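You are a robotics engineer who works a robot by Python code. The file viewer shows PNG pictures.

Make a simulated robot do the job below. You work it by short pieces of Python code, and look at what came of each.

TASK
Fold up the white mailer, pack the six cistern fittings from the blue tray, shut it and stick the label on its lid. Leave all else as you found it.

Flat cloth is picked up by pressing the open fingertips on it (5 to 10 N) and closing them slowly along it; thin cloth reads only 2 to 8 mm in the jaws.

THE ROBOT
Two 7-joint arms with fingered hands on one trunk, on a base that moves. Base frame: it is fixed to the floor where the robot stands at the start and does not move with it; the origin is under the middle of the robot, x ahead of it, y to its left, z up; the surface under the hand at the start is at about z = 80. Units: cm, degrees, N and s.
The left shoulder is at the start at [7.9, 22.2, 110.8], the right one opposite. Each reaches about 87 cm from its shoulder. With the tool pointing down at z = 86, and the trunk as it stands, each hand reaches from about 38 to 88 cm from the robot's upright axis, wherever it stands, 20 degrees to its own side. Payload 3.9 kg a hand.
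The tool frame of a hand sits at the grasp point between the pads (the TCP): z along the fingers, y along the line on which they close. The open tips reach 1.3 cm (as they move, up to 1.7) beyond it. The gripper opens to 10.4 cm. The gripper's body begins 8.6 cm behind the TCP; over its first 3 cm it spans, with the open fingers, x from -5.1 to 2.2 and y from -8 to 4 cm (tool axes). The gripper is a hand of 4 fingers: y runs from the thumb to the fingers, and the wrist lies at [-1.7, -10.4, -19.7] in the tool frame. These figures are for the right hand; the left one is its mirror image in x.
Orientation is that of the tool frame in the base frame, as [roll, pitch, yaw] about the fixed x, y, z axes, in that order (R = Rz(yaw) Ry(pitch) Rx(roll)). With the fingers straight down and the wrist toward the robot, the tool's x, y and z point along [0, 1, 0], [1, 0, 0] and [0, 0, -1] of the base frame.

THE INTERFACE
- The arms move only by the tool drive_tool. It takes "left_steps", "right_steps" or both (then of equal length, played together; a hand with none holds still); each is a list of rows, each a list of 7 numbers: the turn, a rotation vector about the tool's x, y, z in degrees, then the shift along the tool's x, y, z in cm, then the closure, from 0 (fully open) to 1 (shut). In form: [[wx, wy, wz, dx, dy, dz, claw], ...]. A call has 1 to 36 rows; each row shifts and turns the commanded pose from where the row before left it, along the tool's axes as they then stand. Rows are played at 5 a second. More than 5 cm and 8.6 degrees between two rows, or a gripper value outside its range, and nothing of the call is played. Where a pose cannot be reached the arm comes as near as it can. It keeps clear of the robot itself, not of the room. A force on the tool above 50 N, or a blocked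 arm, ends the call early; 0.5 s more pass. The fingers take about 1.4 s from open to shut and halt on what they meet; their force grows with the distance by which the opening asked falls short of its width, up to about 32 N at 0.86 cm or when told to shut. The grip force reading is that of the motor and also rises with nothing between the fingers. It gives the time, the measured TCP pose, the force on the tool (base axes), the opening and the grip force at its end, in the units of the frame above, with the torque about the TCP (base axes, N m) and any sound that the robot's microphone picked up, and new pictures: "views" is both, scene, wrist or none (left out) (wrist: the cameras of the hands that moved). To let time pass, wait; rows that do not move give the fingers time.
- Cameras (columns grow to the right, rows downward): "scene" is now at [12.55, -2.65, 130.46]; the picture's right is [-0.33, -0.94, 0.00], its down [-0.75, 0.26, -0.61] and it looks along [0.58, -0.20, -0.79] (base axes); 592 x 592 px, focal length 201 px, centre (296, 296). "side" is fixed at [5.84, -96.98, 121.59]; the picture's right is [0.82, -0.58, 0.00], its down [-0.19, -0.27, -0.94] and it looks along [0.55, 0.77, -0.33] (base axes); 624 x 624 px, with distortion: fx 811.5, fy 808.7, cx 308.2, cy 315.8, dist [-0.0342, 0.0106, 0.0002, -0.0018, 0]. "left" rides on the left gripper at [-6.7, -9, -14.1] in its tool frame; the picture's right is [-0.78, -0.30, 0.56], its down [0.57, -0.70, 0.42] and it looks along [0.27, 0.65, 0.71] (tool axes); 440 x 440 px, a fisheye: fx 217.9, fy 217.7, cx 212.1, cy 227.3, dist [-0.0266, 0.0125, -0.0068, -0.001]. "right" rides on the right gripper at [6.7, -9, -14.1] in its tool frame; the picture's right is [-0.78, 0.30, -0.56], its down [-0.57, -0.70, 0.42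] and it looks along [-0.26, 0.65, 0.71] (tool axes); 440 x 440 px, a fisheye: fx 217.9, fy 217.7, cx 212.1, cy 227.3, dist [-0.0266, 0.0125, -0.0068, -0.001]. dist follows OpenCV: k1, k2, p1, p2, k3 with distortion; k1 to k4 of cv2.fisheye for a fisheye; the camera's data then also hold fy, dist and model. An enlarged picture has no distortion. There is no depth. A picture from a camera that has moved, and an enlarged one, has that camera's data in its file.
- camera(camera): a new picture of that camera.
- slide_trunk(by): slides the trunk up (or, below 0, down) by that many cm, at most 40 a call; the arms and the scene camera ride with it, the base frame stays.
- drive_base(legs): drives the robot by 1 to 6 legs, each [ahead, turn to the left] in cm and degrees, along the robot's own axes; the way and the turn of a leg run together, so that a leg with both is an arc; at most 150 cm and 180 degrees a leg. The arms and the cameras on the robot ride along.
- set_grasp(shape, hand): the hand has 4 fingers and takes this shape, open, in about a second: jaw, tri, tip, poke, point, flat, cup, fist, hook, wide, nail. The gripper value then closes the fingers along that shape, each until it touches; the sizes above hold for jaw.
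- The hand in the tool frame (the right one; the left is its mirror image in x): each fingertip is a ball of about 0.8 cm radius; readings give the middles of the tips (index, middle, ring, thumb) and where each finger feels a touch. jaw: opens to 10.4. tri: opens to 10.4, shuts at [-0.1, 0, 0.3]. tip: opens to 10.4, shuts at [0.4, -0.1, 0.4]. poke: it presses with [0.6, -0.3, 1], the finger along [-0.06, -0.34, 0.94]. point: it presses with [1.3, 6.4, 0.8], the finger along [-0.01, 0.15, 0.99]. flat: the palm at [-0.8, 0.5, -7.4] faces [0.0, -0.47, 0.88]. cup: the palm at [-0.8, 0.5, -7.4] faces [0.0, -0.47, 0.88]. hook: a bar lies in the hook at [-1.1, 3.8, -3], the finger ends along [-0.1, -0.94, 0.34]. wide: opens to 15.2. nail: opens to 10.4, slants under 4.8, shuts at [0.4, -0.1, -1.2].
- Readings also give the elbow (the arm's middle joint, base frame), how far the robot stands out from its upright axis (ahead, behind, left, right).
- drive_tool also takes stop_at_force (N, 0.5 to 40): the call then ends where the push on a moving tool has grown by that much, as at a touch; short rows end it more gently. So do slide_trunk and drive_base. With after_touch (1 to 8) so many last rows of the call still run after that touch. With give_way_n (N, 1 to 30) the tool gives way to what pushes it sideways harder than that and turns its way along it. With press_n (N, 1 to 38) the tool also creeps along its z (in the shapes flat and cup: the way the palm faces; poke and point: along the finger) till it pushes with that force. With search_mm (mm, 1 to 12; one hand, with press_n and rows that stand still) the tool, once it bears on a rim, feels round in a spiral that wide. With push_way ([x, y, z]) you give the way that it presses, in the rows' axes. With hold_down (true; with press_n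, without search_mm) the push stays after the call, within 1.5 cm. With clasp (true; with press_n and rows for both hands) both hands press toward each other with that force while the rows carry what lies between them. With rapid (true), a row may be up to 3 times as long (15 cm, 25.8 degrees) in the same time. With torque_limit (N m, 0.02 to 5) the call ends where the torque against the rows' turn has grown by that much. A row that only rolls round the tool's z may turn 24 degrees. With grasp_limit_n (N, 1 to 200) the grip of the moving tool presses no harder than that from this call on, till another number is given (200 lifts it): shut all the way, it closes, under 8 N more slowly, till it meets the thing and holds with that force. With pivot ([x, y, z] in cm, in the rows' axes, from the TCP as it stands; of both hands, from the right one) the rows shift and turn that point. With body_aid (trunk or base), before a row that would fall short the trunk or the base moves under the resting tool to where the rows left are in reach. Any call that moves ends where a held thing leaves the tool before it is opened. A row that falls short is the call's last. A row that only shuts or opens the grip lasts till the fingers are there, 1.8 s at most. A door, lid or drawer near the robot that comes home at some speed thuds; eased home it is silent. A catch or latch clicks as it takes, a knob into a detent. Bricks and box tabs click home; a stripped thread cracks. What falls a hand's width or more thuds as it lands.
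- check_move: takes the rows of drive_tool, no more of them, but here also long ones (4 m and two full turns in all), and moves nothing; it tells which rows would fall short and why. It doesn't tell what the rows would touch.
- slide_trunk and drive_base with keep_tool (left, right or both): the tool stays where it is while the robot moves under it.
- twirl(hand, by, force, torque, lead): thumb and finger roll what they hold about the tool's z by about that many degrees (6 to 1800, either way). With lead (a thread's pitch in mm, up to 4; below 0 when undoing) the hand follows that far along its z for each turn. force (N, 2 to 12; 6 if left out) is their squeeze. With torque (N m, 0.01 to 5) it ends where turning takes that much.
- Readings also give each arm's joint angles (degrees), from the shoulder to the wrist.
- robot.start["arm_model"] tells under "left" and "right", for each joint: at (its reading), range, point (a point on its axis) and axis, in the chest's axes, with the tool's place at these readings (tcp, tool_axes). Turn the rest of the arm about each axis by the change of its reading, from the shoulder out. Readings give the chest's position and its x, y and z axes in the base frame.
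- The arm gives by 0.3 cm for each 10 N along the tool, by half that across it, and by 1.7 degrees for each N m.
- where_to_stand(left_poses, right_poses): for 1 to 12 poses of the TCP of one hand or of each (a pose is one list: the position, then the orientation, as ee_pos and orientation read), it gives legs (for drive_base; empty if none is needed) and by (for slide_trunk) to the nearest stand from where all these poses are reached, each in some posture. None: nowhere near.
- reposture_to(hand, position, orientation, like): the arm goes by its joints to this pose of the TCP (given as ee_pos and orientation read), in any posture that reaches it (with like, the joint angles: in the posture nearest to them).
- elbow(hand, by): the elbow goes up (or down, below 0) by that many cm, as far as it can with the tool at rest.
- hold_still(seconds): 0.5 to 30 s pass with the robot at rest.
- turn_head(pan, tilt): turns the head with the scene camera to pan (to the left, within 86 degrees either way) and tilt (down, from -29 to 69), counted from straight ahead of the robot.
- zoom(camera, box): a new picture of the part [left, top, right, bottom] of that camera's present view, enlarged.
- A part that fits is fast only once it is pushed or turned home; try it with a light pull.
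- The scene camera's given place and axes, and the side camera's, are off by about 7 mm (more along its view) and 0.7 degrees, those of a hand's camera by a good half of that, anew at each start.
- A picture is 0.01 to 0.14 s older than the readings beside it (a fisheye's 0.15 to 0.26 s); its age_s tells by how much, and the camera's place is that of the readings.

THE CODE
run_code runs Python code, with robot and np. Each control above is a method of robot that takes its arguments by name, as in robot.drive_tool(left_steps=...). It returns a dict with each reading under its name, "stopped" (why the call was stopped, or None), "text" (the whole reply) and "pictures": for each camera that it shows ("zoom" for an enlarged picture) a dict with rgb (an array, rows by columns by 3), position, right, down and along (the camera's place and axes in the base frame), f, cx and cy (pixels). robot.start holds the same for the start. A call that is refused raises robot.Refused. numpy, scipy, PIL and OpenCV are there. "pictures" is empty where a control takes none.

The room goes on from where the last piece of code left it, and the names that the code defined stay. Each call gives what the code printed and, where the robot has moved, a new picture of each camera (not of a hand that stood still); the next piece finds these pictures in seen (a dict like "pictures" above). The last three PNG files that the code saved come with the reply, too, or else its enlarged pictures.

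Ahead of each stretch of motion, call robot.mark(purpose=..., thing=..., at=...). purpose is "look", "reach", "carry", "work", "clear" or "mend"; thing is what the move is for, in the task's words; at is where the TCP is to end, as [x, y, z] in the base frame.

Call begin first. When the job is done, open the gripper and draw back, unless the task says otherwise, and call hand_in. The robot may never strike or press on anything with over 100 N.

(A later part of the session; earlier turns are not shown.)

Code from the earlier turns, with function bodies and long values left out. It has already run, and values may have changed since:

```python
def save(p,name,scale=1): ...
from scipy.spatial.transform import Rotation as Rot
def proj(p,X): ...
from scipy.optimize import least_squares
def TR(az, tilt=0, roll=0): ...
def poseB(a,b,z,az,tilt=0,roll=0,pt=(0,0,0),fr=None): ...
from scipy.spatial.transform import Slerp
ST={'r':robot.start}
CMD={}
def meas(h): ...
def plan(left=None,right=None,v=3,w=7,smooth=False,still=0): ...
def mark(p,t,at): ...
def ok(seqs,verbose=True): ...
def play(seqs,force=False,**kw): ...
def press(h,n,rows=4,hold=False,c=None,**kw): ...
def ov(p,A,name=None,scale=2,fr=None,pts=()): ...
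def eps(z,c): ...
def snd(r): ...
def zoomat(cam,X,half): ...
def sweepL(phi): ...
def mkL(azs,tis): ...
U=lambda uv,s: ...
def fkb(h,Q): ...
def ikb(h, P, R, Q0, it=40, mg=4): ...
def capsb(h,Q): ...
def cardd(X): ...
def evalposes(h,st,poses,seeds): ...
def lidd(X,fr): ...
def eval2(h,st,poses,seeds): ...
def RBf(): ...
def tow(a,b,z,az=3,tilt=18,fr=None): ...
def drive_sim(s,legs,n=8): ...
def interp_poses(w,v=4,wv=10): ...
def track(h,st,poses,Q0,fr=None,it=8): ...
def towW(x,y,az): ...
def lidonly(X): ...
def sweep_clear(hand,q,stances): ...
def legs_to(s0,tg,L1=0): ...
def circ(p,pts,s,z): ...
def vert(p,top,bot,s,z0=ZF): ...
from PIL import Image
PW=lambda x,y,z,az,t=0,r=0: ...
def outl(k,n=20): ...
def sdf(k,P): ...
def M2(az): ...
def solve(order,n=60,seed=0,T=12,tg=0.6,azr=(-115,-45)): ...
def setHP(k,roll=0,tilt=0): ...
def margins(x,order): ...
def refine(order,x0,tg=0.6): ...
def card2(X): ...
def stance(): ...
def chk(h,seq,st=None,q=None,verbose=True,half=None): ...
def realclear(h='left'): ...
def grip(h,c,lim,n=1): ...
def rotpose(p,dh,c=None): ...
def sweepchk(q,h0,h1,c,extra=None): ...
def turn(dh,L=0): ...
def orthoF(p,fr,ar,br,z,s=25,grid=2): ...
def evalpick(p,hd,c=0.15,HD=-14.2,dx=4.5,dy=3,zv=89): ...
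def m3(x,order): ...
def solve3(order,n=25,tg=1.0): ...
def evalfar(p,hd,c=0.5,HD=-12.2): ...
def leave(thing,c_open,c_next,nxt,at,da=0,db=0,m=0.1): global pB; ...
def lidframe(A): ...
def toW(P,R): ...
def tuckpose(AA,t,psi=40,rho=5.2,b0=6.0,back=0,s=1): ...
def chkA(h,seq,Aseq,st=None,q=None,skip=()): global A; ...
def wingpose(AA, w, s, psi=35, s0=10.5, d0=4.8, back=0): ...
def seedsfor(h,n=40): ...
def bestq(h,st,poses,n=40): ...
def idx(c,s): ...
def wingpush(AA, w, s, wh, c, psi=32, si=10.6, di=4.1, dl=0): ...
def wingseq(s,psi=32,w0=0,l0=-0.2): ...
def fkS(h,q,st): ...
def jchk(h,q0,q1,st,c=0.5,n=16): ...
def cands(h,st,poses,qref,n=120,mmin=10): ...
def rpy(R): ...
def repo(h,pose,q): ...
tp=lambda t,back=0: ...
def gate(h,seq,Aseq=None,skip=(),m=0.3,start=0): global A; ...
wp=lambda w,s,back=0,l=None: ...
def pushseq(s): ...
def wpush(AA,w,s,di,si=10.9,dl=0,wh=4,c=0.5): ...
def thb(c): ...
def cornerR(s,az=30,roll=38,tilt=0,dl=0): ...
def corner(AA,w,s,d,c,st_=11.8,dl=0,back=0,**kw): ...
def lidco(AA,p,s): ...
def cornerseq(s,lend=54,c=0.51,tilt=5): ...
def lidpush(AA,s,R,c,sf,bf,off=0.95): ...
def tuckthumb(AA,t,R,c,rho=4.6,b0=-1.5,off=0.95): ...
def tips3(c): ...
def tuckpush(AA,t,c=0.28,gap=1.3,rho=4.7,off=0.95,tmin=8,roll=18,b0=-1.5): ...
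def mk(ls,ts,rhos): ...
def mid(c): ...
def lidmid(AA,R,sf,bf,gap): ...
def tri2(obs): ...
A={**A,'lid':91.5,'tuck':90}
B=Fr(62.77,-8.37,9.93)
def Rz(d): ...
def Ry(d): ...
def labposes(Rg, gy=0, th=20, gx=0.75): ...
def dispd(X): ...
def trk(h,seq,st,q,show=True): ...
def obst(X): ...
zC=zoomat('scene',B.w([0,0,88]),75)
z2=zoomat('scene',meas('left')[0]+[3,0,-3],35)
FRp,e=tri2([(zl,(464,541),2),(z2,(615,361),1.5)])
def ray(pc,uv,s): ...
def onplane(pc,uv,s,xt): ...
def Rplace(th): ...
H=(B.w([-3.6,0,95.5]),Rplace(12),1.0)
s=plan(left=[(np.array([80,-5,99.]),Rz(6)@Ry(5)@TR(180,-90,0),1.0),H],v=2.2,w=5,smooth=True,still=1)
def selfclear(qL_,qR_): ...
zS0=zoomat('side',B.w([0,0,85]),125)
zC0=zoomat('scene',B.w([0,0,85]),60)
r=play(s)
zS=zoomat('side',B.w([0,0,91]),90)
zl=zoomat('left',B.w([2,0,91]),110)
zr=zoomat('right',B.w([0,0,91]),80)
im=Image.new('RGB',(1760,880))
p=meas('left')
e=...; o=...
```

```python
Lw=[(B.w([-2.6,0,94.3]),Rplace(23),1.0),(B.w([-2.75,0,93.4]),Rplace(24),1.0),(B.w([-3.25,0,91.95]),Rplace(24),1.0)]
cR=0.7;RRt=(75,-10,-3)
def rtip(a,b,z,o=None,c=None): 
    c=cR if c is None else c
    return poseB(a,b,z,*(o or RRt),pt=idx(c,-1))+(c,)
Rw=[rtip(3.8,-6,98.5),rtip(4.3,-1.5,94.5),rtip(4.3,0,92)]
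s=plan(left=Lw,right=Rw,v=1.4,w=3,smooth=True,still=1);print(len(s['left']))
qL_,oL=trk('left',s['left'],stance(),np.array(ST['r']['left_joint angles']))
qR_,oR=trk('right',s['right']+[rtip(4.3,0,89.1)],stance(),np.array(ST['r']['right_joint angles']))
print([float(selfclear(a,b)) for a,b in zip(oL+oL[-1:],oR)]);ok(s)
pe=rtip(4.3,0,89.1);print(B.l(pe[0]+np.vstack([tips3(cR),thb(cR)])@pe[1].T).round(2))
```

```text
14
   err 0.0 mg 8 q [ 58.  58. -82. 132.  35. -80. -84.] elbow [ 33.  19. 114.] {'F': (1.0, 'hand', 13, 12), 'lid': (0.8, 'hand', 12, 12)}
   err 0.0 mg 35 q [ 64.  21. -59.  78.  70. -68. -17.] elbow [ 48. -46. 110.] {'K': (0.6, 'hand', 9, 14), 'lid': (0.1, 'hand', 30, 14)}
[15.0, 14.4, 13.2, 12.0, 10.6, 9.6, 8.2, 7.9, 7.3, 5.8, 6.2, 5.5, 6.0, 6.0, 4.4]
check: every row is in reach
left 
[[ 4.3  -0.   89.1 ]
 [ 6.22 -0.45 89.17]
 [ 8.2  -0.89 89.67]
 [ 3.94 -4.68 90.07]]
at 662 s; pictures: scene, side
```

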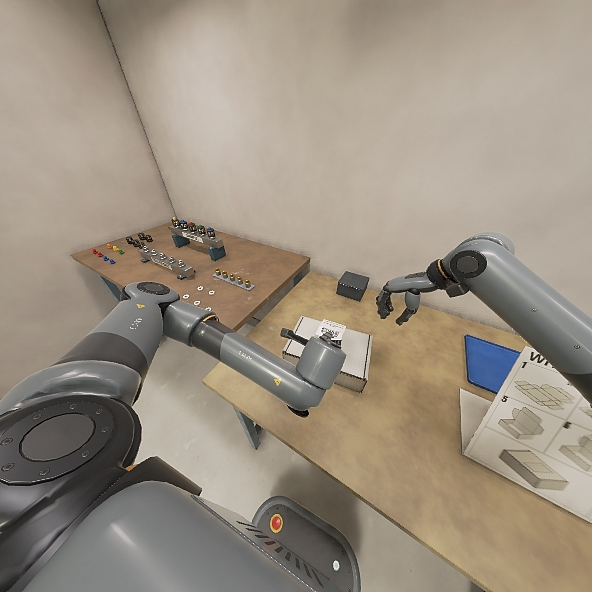

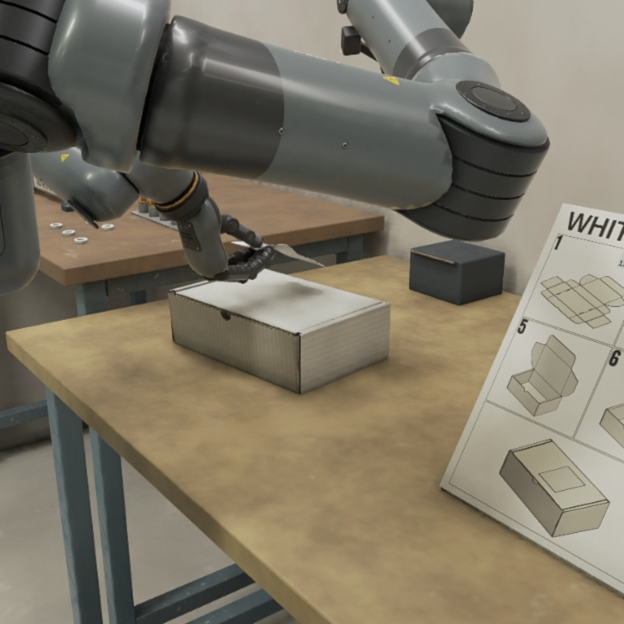

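```python
mark('carry','label',Lw[-1][0])
r=play(s,stop_at_force=6);print(r['left_fingertips'],r.get('left_touch'),r.get('right_touch'))
def look3(half=(70,90,70),X=None):
    global zS,zl,zr,zC
    X=B.w([0,0,89.5]) if X is None else X
    zS=zoomat('side',X,half[0]);save(zS,'s.png',1.5)
    zl=zoomat('left',X,half[1]);zr=zoomat('right',X,half[2])
    im=Image.new('RGB',(1760,880));im.paste(Image.fromarray(zl['rgb']).resize((880,880),Image.LANCZOS),(0,0));im.paste(Image.fromarray(zr['rgb']).resize((880,880),Image.LANCZOS),(880,0));im.save('lr.png')
    zC=zoomat('scene',X,45);save(zC,'c.png',1.5)
look3(half=(70,100,110))
```

```text
t 669.8 stopped: None
  left B [-3.42  0.04 91.94] ori [-113.7, 0.3, -80.2] F(B) [ 0.45  0.23 -1.5 ] w 0.0 gf 6.9 q [ 58  58 -82 132  35 -80 -85]
  right B [ 4.59 -2.43 92.83] ori [-169.9, 3.3, 175.5] F(B) [0.53 0.11 0.5 ] w 2.93 gf 0.0 q [ 66  22 -57  80  70 -71 -16]
  * left_touch [[-0.69, -0.13, 0.38], [1.06, -0.1, 0.26], None, [0.0, -0.09, 0.32]]
  * left joints allow a turn about the tool's z of [130.0, -150.0]
  * right joints allow a turn about the tool's z of [40.0, -40.0]
    left off by [-0.17  0.04 -0.01] 0.4 deg
    right off by [ 0.04 -0.06  0.01] 0.4 deg
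[[-0.72, 0.49, 0.44], [1.03, 0.53, 0.41], [2.91, 0.08, -0.04], [-0.01, -0.84, 0.16]] [[-0.69, -0.13, 0.38], [1.06, -0.1, 0.26], None, [0.0, -0.09, 0.32]] None
at 670 s; pictures: scene, right, left, side, s.png, lr.png, c.png
```

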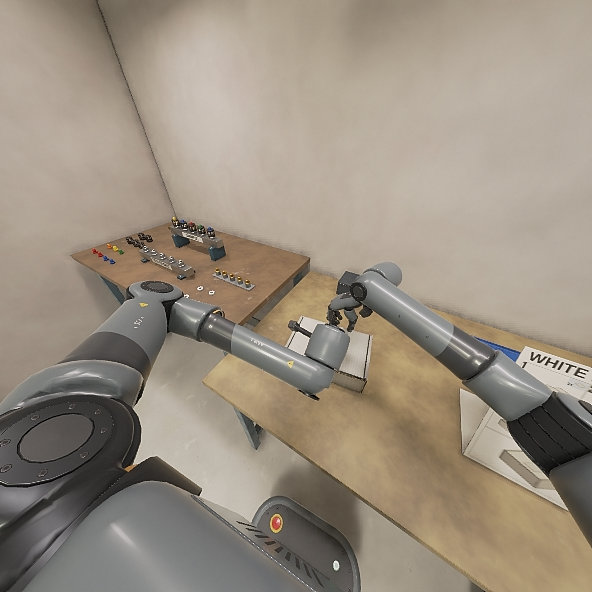

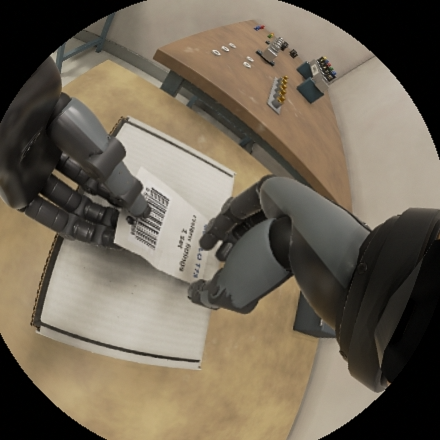

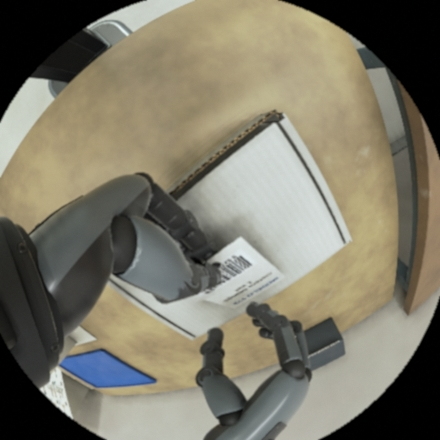

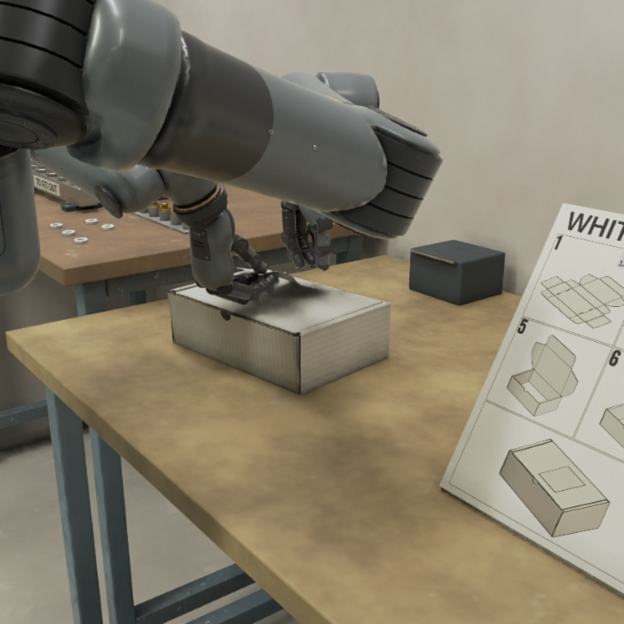

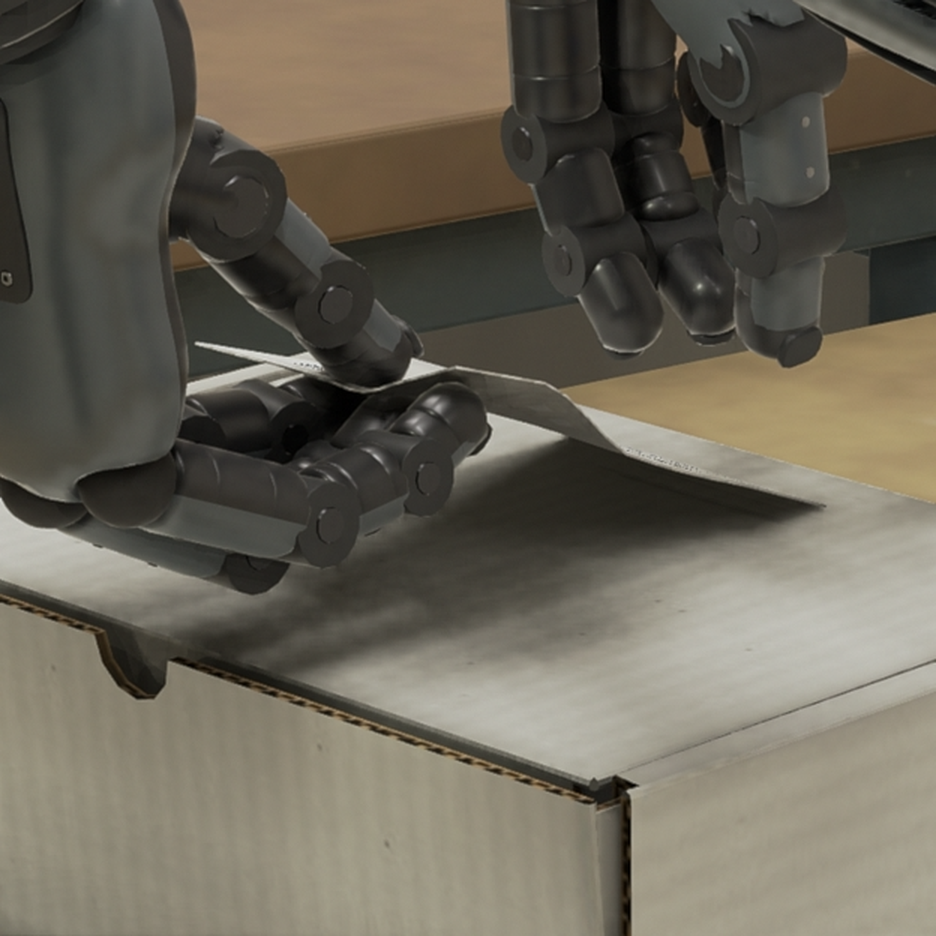

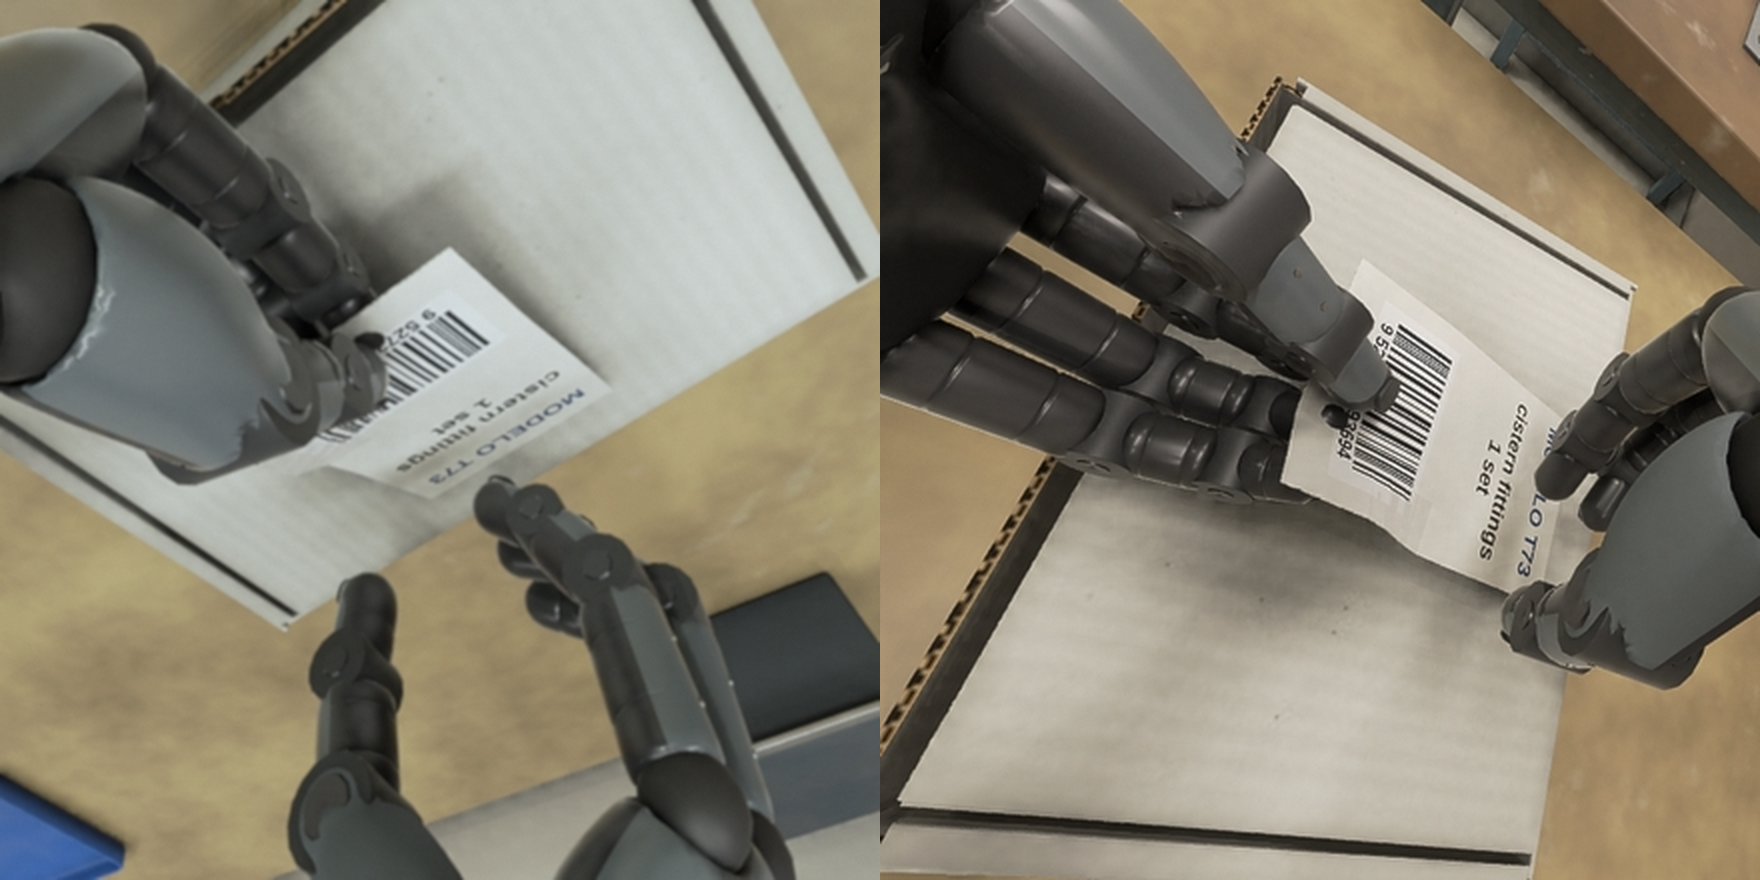

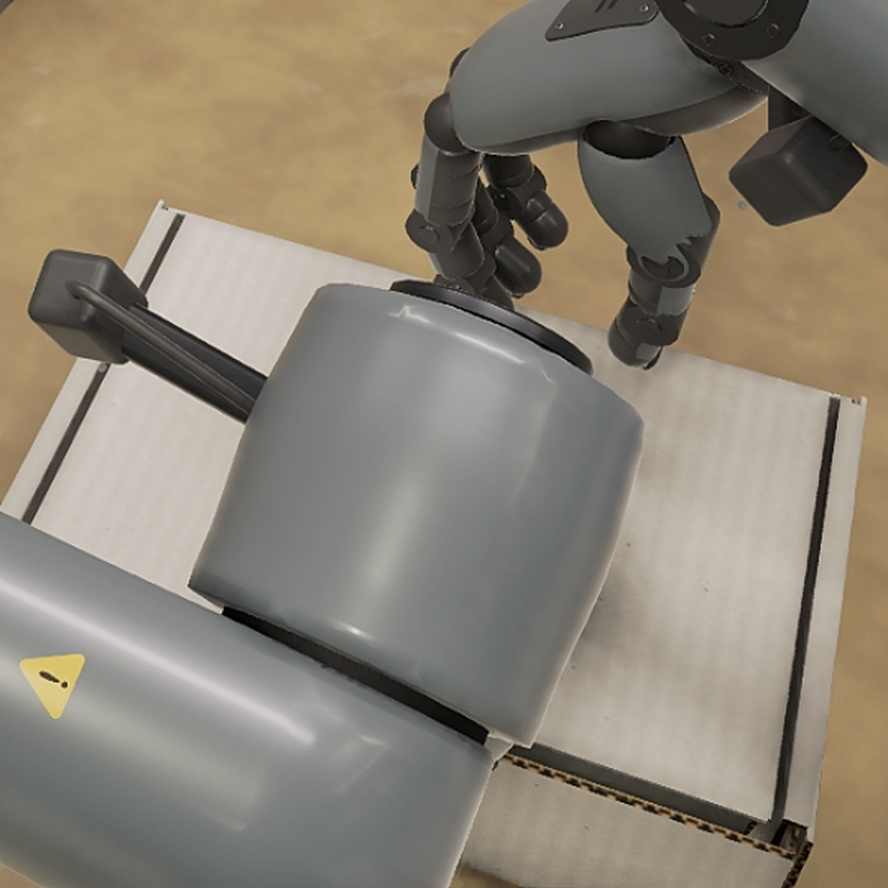

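```python
def triB(o):
    def f(X): return np.concatenate([(proj(pc,X)[0]-((np.array(uv)+.5)/s-.5))*np.linalg.norm(X-pc['position'])/pc['f'] for pc,uv,s in o])
    s_=least_squares(f,B.w([0,0,91]));return B.l(s_.x).round(2),np.abs(s_.fun).max().round(2)
def onz(pc,uv,s,z):
    f=lambda v:proj(pc,B.w([v[0],v[1],z]))[0]-((np.array(uv)+.5)/s-.5)
    return least_squares(f,[0,0]).x.round(2)
print('FR',triB([(zS,(826,507),1.5),(zl,(430,499),2)]),onz(zl,(430,499),2,88.15),'FL',onz(zl,(611,388),2,88.15))
print('NL',triB([(zS,(195,343),1.5),(zl,(449,247),2),(zr,(484,259),2)]))
print('lid KL',onz(zl,(861,281),2,88.1),'KR',onz(zl,(294,617),2,88.1), 'r:',onz(zr,(745,298),2,88.1),onz(zr,(649,865),2,88.1),onz(zr,(412,104),2,88.1),onz(zr,(22,803),2,88.1))
```

```text
FR (array([ 6.52, -3.72, 88.05]), np.float64(0.07)) [ 6.32 -3.62] FL [6.21 3.97]
NL (array([-3.96,  3.89, 92.12]), np.float64(0.17))
lid KL [ 7.81 12.1 ] KR [  8.08 -11.69] r: [ 8.04 11.89] [  8.5  -12.08] [-8.24 11.43] [ -7.81 -11.88]
at 670 s; pictures: none, as the robot has not moved
```

```python
Lp=(CMD['left'][0]+B.R@np.array([-0.5,-0.1,0.0]),CMD['left'][1],1.0)
s=plan(left=[Lp],right=[rtip(4.5,0.1,90.1)],v=0.8,w=3)
mark('work','label: pin its far end on the lid',rtip(4.5,0.1,89.4)[0])
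r=play(s)
dn=(CMD['right'][1].T@[0,0,-1.]).round(4).tolist()
r=press('right',3,rows=5,hold=True,push_way=dn);snd(r)
p=meas('right');print(B.l(p[0]+np.array(ST['r']['right_fingertips'])@p[1].T).round(2))
look3(half=(70,100,110))
```

```text
t 670.9 stopped: None
  left B [-3.89 -0.02 92.02] ori [-113.7, 0.3, -80.2] F(B) [ 0.08 -0.12 -0.2 ] w 0.0 gf 7.2 q [ 58  58 -82 133  34 -81 -84]
  right B [ 4.6  -2.25 90.91] ori [-169.9, 3.3, 175.6] F(B) [ 0.8  -0.65 -0.5 ] w 2.93 gf 0.0 q [ 65  21 -58  77  70 -69 -17]
  * left_touch [[-0.71, -0.12, 0.35], [1.21, 0.01, 0.31], None, [-0.01, -0.13, 0.28]]
  * left joints allow a turn about the tool's z of [130.0, -150.0]
  * right joints allow a turn about the tool's z of [40.0, -40.0]
    left off by [-0.14  0.08  0.07] 0.4 deg
    right off by [-0.14  0.02 -0.01] 0.4 deg
t 672.3 stopped: None
  right B [ 4.66 -2.25 90.29] ori [-169.9, 3.3, 175.5] F(B) [ 1.14  0.11 -0.1 ] w 2.93 gf 0.2 q [ 64  20 -58  77  69 -68 -17]
  * left_mean force [-0.16, 0.02, -0.2]
  * left_touch [[-0.75, -0.11, 0.49], [1.09, -0.11, 0.25], None, [-0.01, -0.17, 0.33]]
  * right_mean force [0.1, 0.0, -0.03]
  * right_still pressing with 3
  * right joints allow a turn about the tool's z of [40.0, -40.0]
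[[ 4.34  0.12 89.5 ]
 [ 6.25 -0.47 89.55]
 [ 8.2  -0.84 90.1 ]
 [ 4.07 -4.61 90.42]]
at 672 s; pictures: scene, right, left, side, s.png, lr.png, c.png
```

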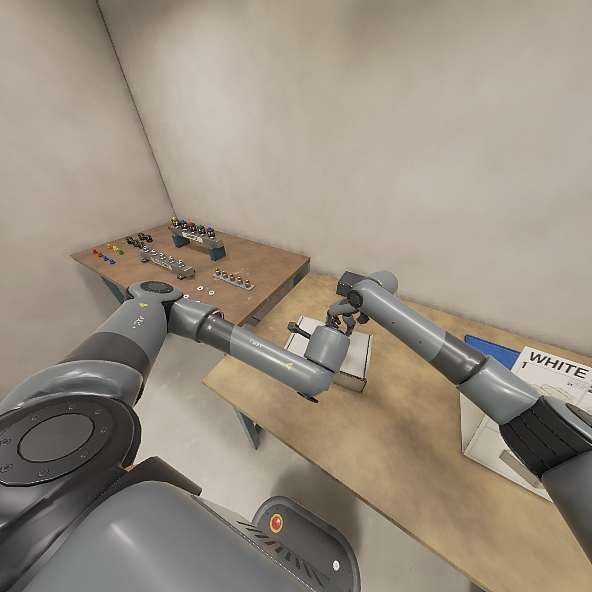

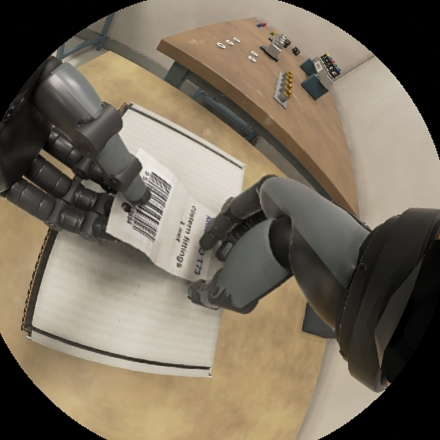

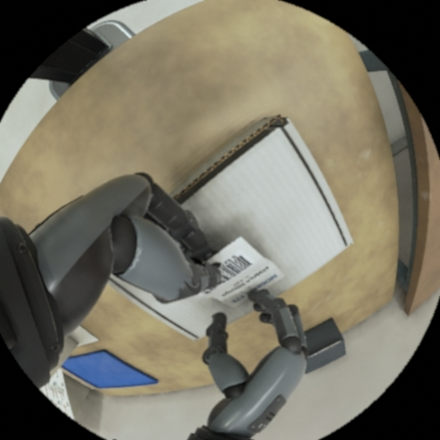

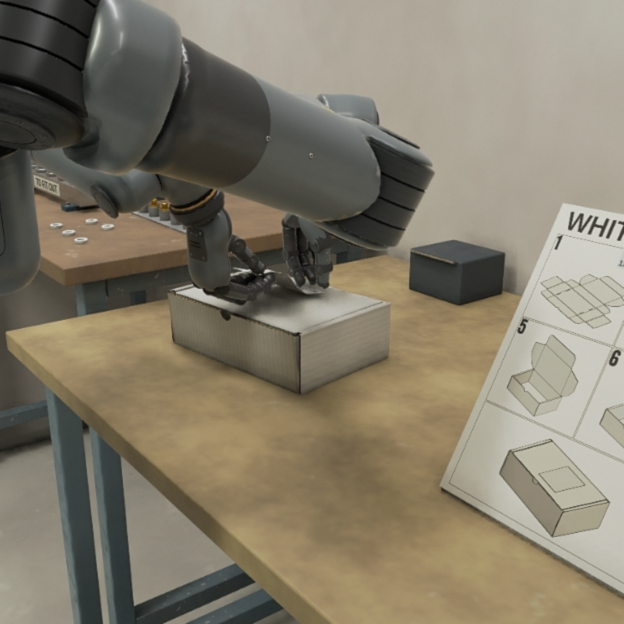

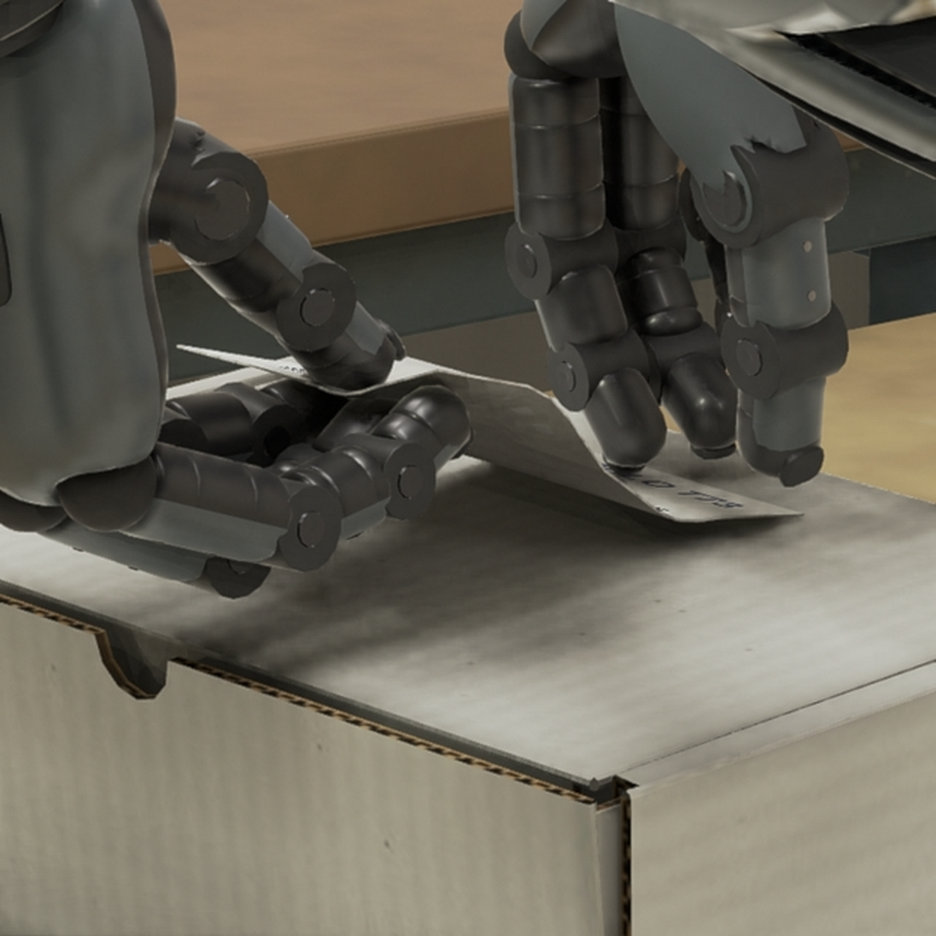

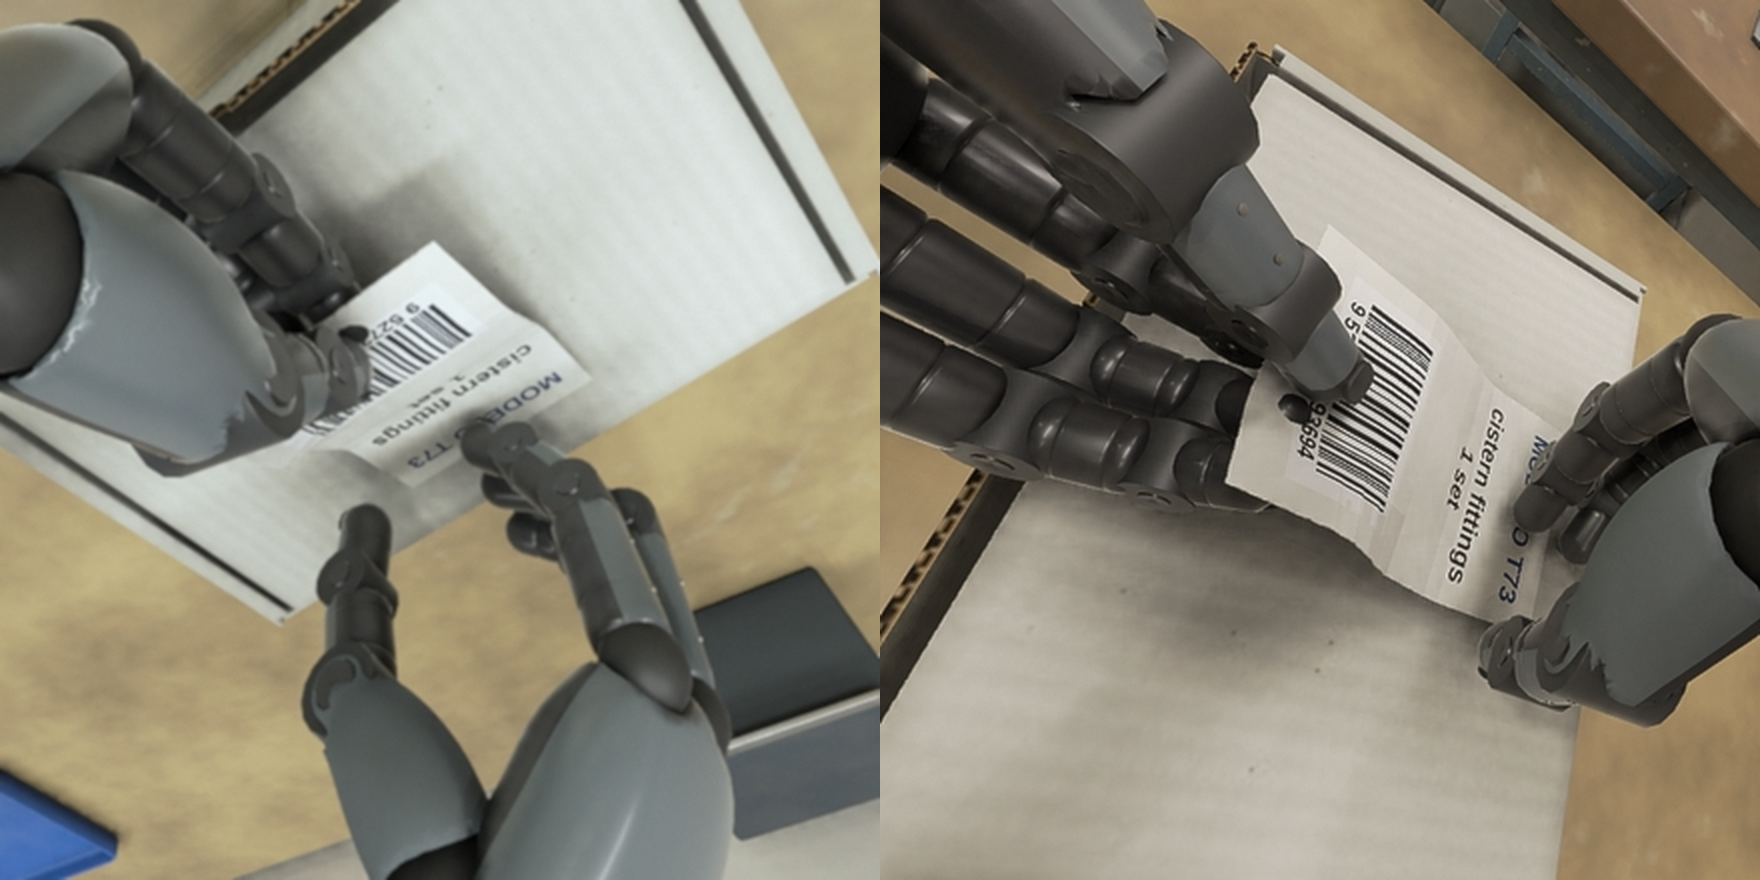

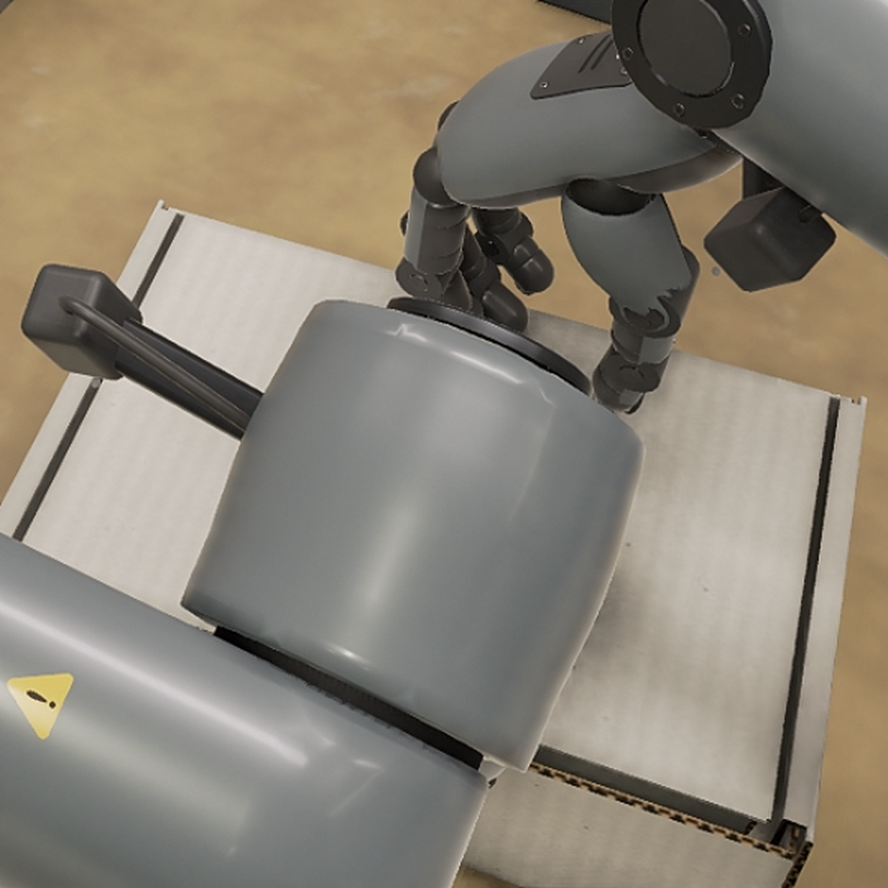

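```python
r=press('right',5,rows=6,hold=True,push_way=dn);snd(r)
p=meas('right');print(B.l(p[0]+np.array(ST['r']['right_fingertips'])@p[1].T).round(2))
look3(half=(70,100,110))
```

```text
t 673.9 stopped: None
  right B [ 4.64 -2.11 89.87] ori [-170.2, 3.2, 175.6] F(B) [-1.09 -0.42  5.6 ] w 2.88 gf 0.1 q [ 64  20 -58  76  69 -68 -18]
  * left_mean force [1.06, 0.03, -1.0]
  * left_touch [[-0.69, 0.08, 0.46], [1.09, -0.13, 0.32], None, [-0.04, -0.07, 0.18]]
  * right_mean force [-0.56, 0.15, 2.76]
  * right_still pressing with 5
  * right_touch [[1.37, 2.29, 1.34], None, None, None]
  * right joints allow a turn about the tool's z of [40.0, -40.0]
[[ 4.37  0.07 89.08]
 [ 6.22 -0.32 89.14]
 [ 8.17 -0.69 89.68]
 [ 4.05 -4.47 89.99]]
at 674 s; pictures: scene, right, side, s.png, lr.png, c.png
```

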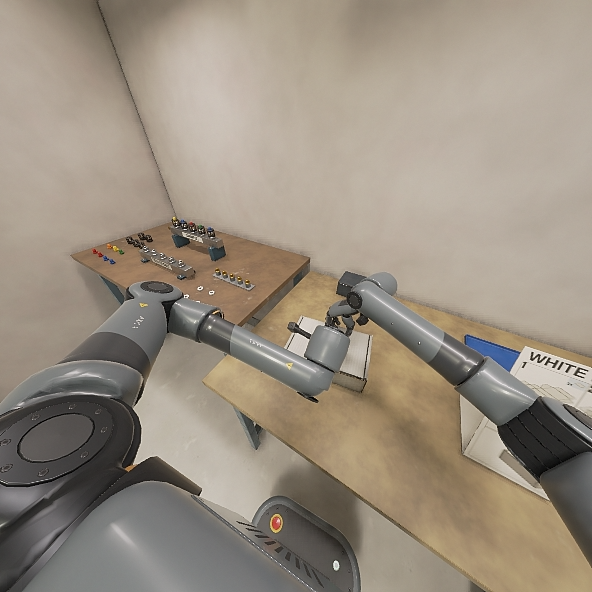

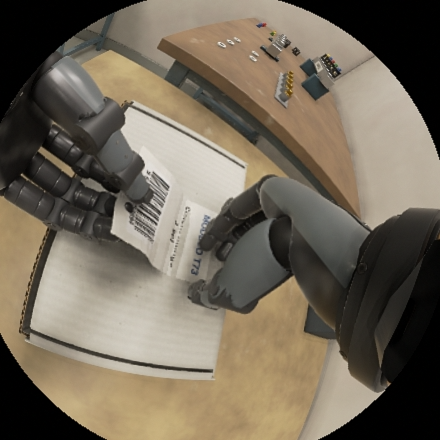

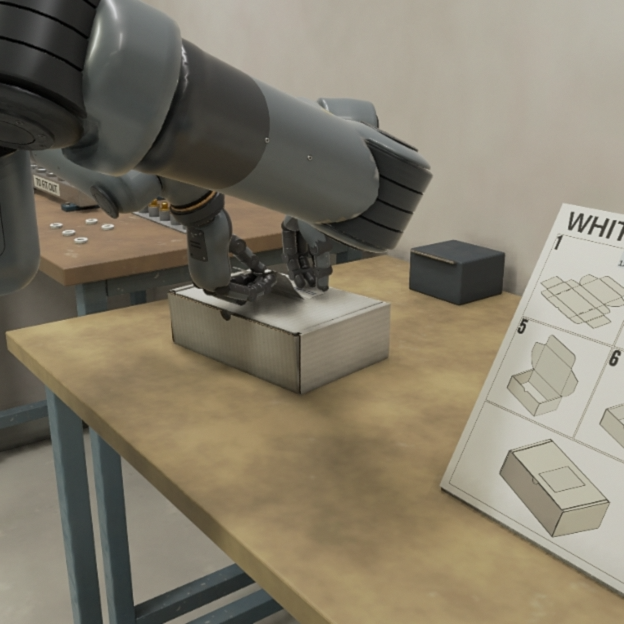

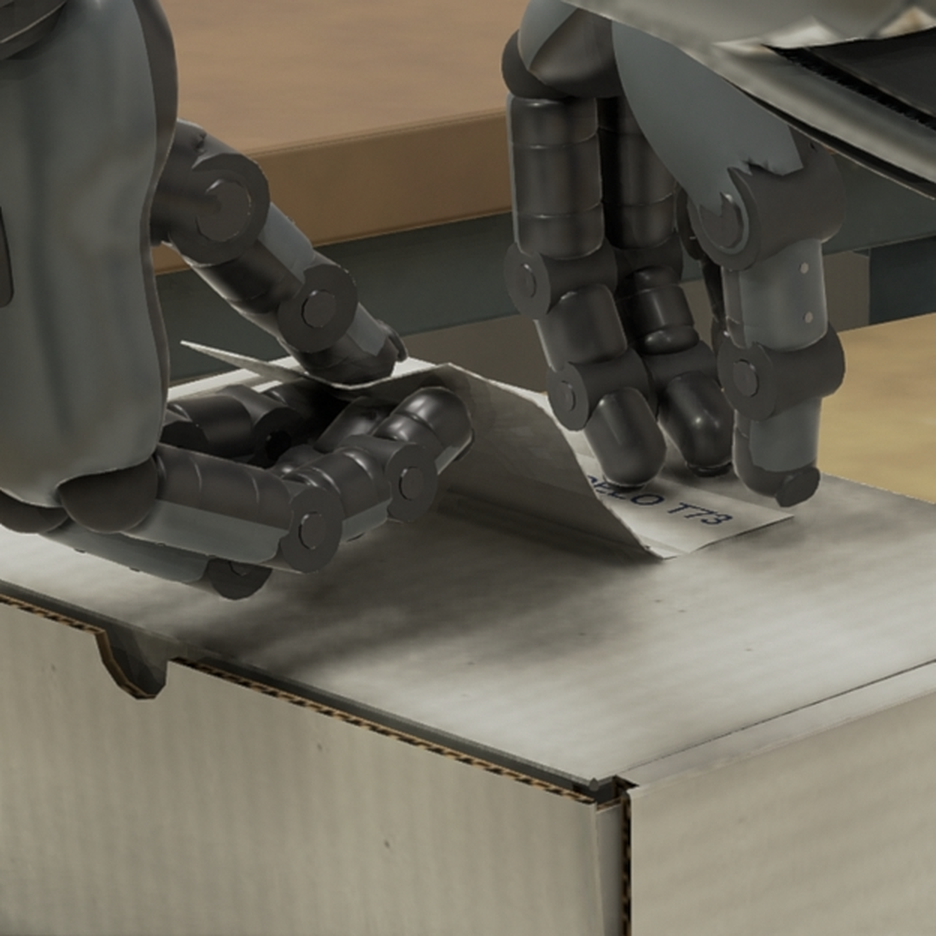

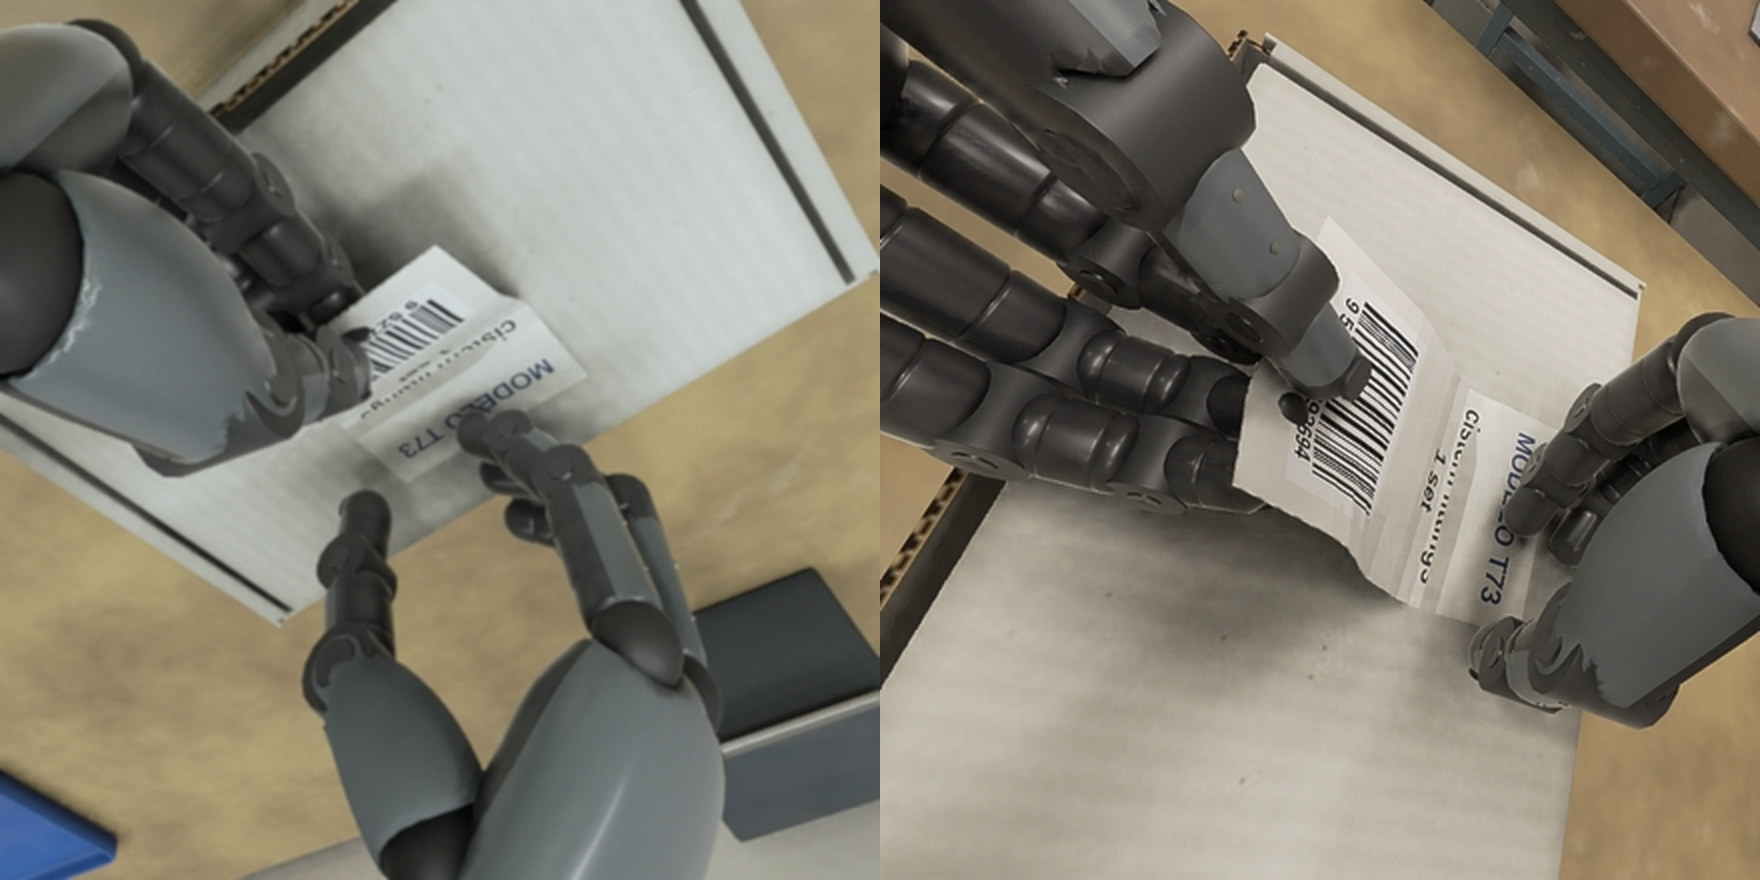

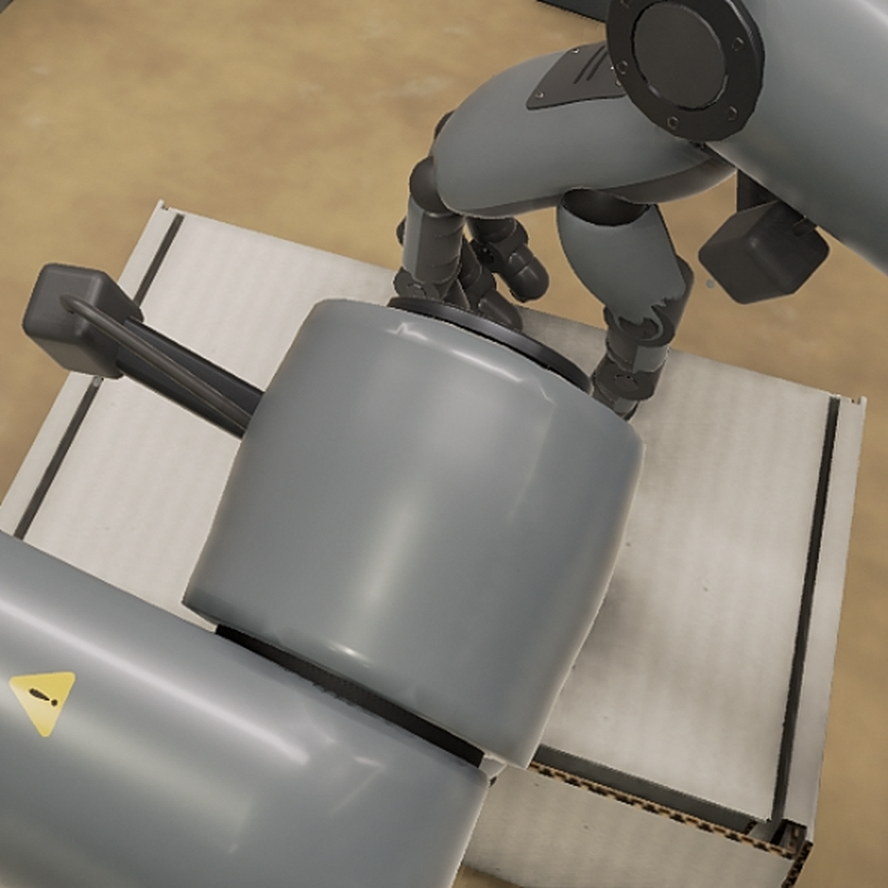

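```python
print('FR',triB([(zS,(794,516),1.5),(zl,(401,481),2)]),'FL',onz(zl,(586,377),2,88.05))
pL=CMD['left'];print(B.l(pL[0]))
W=[(B.w([-4.0,0,92.2]),Rplace(25),0.86),(B.w([-6.2,0,92.3]),Rplace(28),0.84),(B.w([-8.3,0.3,92.5]),Rplace(32),0.84)]
for end in[(B.w([-4,20,104]),Rz(B.yaw-10)@Ry(35)@TR(180,-90,0),0.0),(B.w([-5,18,102]),Rz(B.yaw+10)@Ry(40)@TR(180,-90,0),0.0),(B.w([-4,19,103]),Rz(B.yaw+15)@Ry(45)@TR(180,-90,0),0.0)]:
    m_=(B.w([-8.5,6,97]),Slerp([0,1],Rot.from_matrix([W[-1][1],end[1]]))(0.4).as_matrix(),0.6)
    s1=plan(left=W,v=0.8,w=3)['left'];s2=[p+(0.5,) for p in interp_poses([W[-1],m_,end],2,5)][1:]
    q,o=trk('left',s1,stance(),np.array(ST['r']['left_joint angles']));q,o2=trk('left',s2,stance(),q);print(min(selfclear(x,ST['r']['right_joint angles']) for x in o+o2),end[0].round(0))
```

```text
FR (array([ 5.35, -3.91, 88.15]), np.float64(0.09)) FL [5.64 3.69]
[-3.75 -0.1  91.95]
   err 0.0 mg 5 q [ 58.  61. -79. 139.  45. -84. -84.] elbow [ 32.  20. 115.] {'F': (0.7, 'hand', 12, 0), 'lid': (0.8, 'hand', 3, 0)}
   err 0.0 mg 1 q [  14.   49.    1.  136.   57. -114. -147.] elbow [ 19.  19. 102.] {'F': (1.6, 'hand', 30, 0), 'lid': (2.2, 'hand', 30, 0)}
4.8 [ 55.  11. 104.]
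   err 0.0 mg 5 q [ 58.  61. -79. 139.  45. -84. -84.] elbow [ 32.  20. 115.] {'F': (0.7, 'hand', 12, 0), 'lid': (0.8, 'hand', 3, 0)}
   err 0.0 mg 1 q [  24.   69.  -18.  136.   69. -102. -111.] elbow [ 20.  24. 112.] {'F': (1.7, 'hand', 30, 0), 'lid': (2.2, 'hand', 30, 0)}
4.8 [ 55.   8. 102.]
   err 0.0 mg 5 q [ 58.  61. -79. 139.  45. -84. -84.] elbow [ 32.  20. 115.] {'F': (0.7, 'hand', 12, 0), 'lid': (0.8, 'hand', 3, 0)}
   err 0.0 mg 1 q [  41.   83.  -33.  131.   85.  -94. -106.] elbow [ 21.  25. 120.] {'F': (1.7, 'hand', 30, 0), 'lid': (2.2, 'hand', 30, 0)}
4.8 [ 56.  10. 103.]
at 674 s; pictures: none, as the robot has not moved
```

```python
W=[(B.w([-4.0,0,92.2]),Rplace(26),0.86),(B.w([-6.2,0,92.1]),Rplace(35),0.84),(B.w([-8.3,0.3,92.0]),Rplace(45),0.84)]
for end in[(B.w([-2,22,102]),Rz(B.yaw+10)@Ry(50)@TR(180,-90,0),0.0),(B.w([-2,22,102]),Rz(B.yaw+30)@Ry(45)@TR(180,-90,0),0.0),(B.w([0,22,100]),Rz(B.yaw+30)@Ry(55)@TR(180,-90,0),0.0)]:
    m_=(B.w([-7.5,8,95.5]),Slerp([0,1],Rot.from_matrix([W[-1][1],end[1]]))(0.6).as_matrix(),0.6)
    s1=plan(left=W,v=0.8,w=3)['left'];s2=[p+(0.5,) for p in interp_poses([W[-1],m_,end],2,5)][1:]
    q,o=trk('left',s1,stance(),np.array(ST['r']['left_joint angles']));q,o2=trk('left',s2,stance(),q);print(min(selfclear(x,ST['r']['right_joint angles']) for x in o+o2),end[0].round(0))
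```

```text
err 0.0 mg 10 q [ 61.  60. -73. 134.  66. -85. -91.] elbow [ 33.  19. 116.] {'F': (0.8, 'hand', 12, 0), 'lid': (0.9, 'hand', 3, 0)}
   err 0.0 mg 8 q [  62.   91.  -58.  123.   95.  -84. -120.] elbow [ 21.  25. 126.] {'F': (1.4, 'hand', 30, 0), 'lid': (2.1, 'hand', 30, 0)}
3.9 [ 57.  13. 102.]
   err 0.0 mg 10 q [ 61.  60. -73. 134.  66. -85. -91.] elbow [ 33.  19. 116.] {'F': (0.8, 'hand', 12, 0), 'lid': (0.9, 'hand', 3, 0)}
   err 0.0 mg 8 q [ 61.  88. -58. 125.  88. -85. -95.] elbow [ 22.  25. 125.] {'F': (1.4, 'hand', 30, 0), 'lid': (2.0, 'hand', 30, 0)}
3.8 [ 57.  13. 102.]
   err 0.0 mg 10 q [ 61.  60. -73. 134.  66. -85. -91.] elbow [ 33.  19. 116.] {'F': (0.8, 'hand', 12, 0), 'lid': (0.9, 'hand', 3, 0)}
   err 0.0 mg 10 q [  62.   81.  -58.  112.   95.  -89. -102.] elbow [ 25.  24. 123.] {'F': (1.4, 'hand', 30, 0), 'lid': (2.1, 'hand', 30, 0)}
3.7 [ 59.  13. 100.]
at 674 s; pictures: none, as the robot has not moved
```

```python
mark('clear','label',end[0])
s=plan(left=W,v=0.8,w=3.5)
s['left']=[(pL[0]+[0,0,0.1],pL[1],0.86)]+s['left']
r=play(s,stop_at_force=8);print(r.get('left_touch'),r.get('right_touch'))
look3(half=(70,110,120))
```

```text
t 677.3 stopped: None
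  left B [-8.4   0.49 92.09] ori [-134.7, 0.3, -80.1] F(B) [0.25 0.26 0.1 ] w 1.74 gf 0.2 q [ 62  60 -74 134  66 -84 -91]
  * left_touch [[-0.88, 0.94, 0.31], None, None, None]
  * right_still pressing with 5
  * right_touch [[1.28, 2.5, 1.26], None, None, None]
  * left joints allow a turn about the tool's z of [150.0, -160.0]
    left off by [-0.1   0.19  0.09] 0.4 deg
[[-0.88, 0.94, 0.31], None, None, None] [[1.28, 2.5, 1.26], None, None, None]
at 677 s; pictures: scene, left, side, s.png, lr.png, c.png
```

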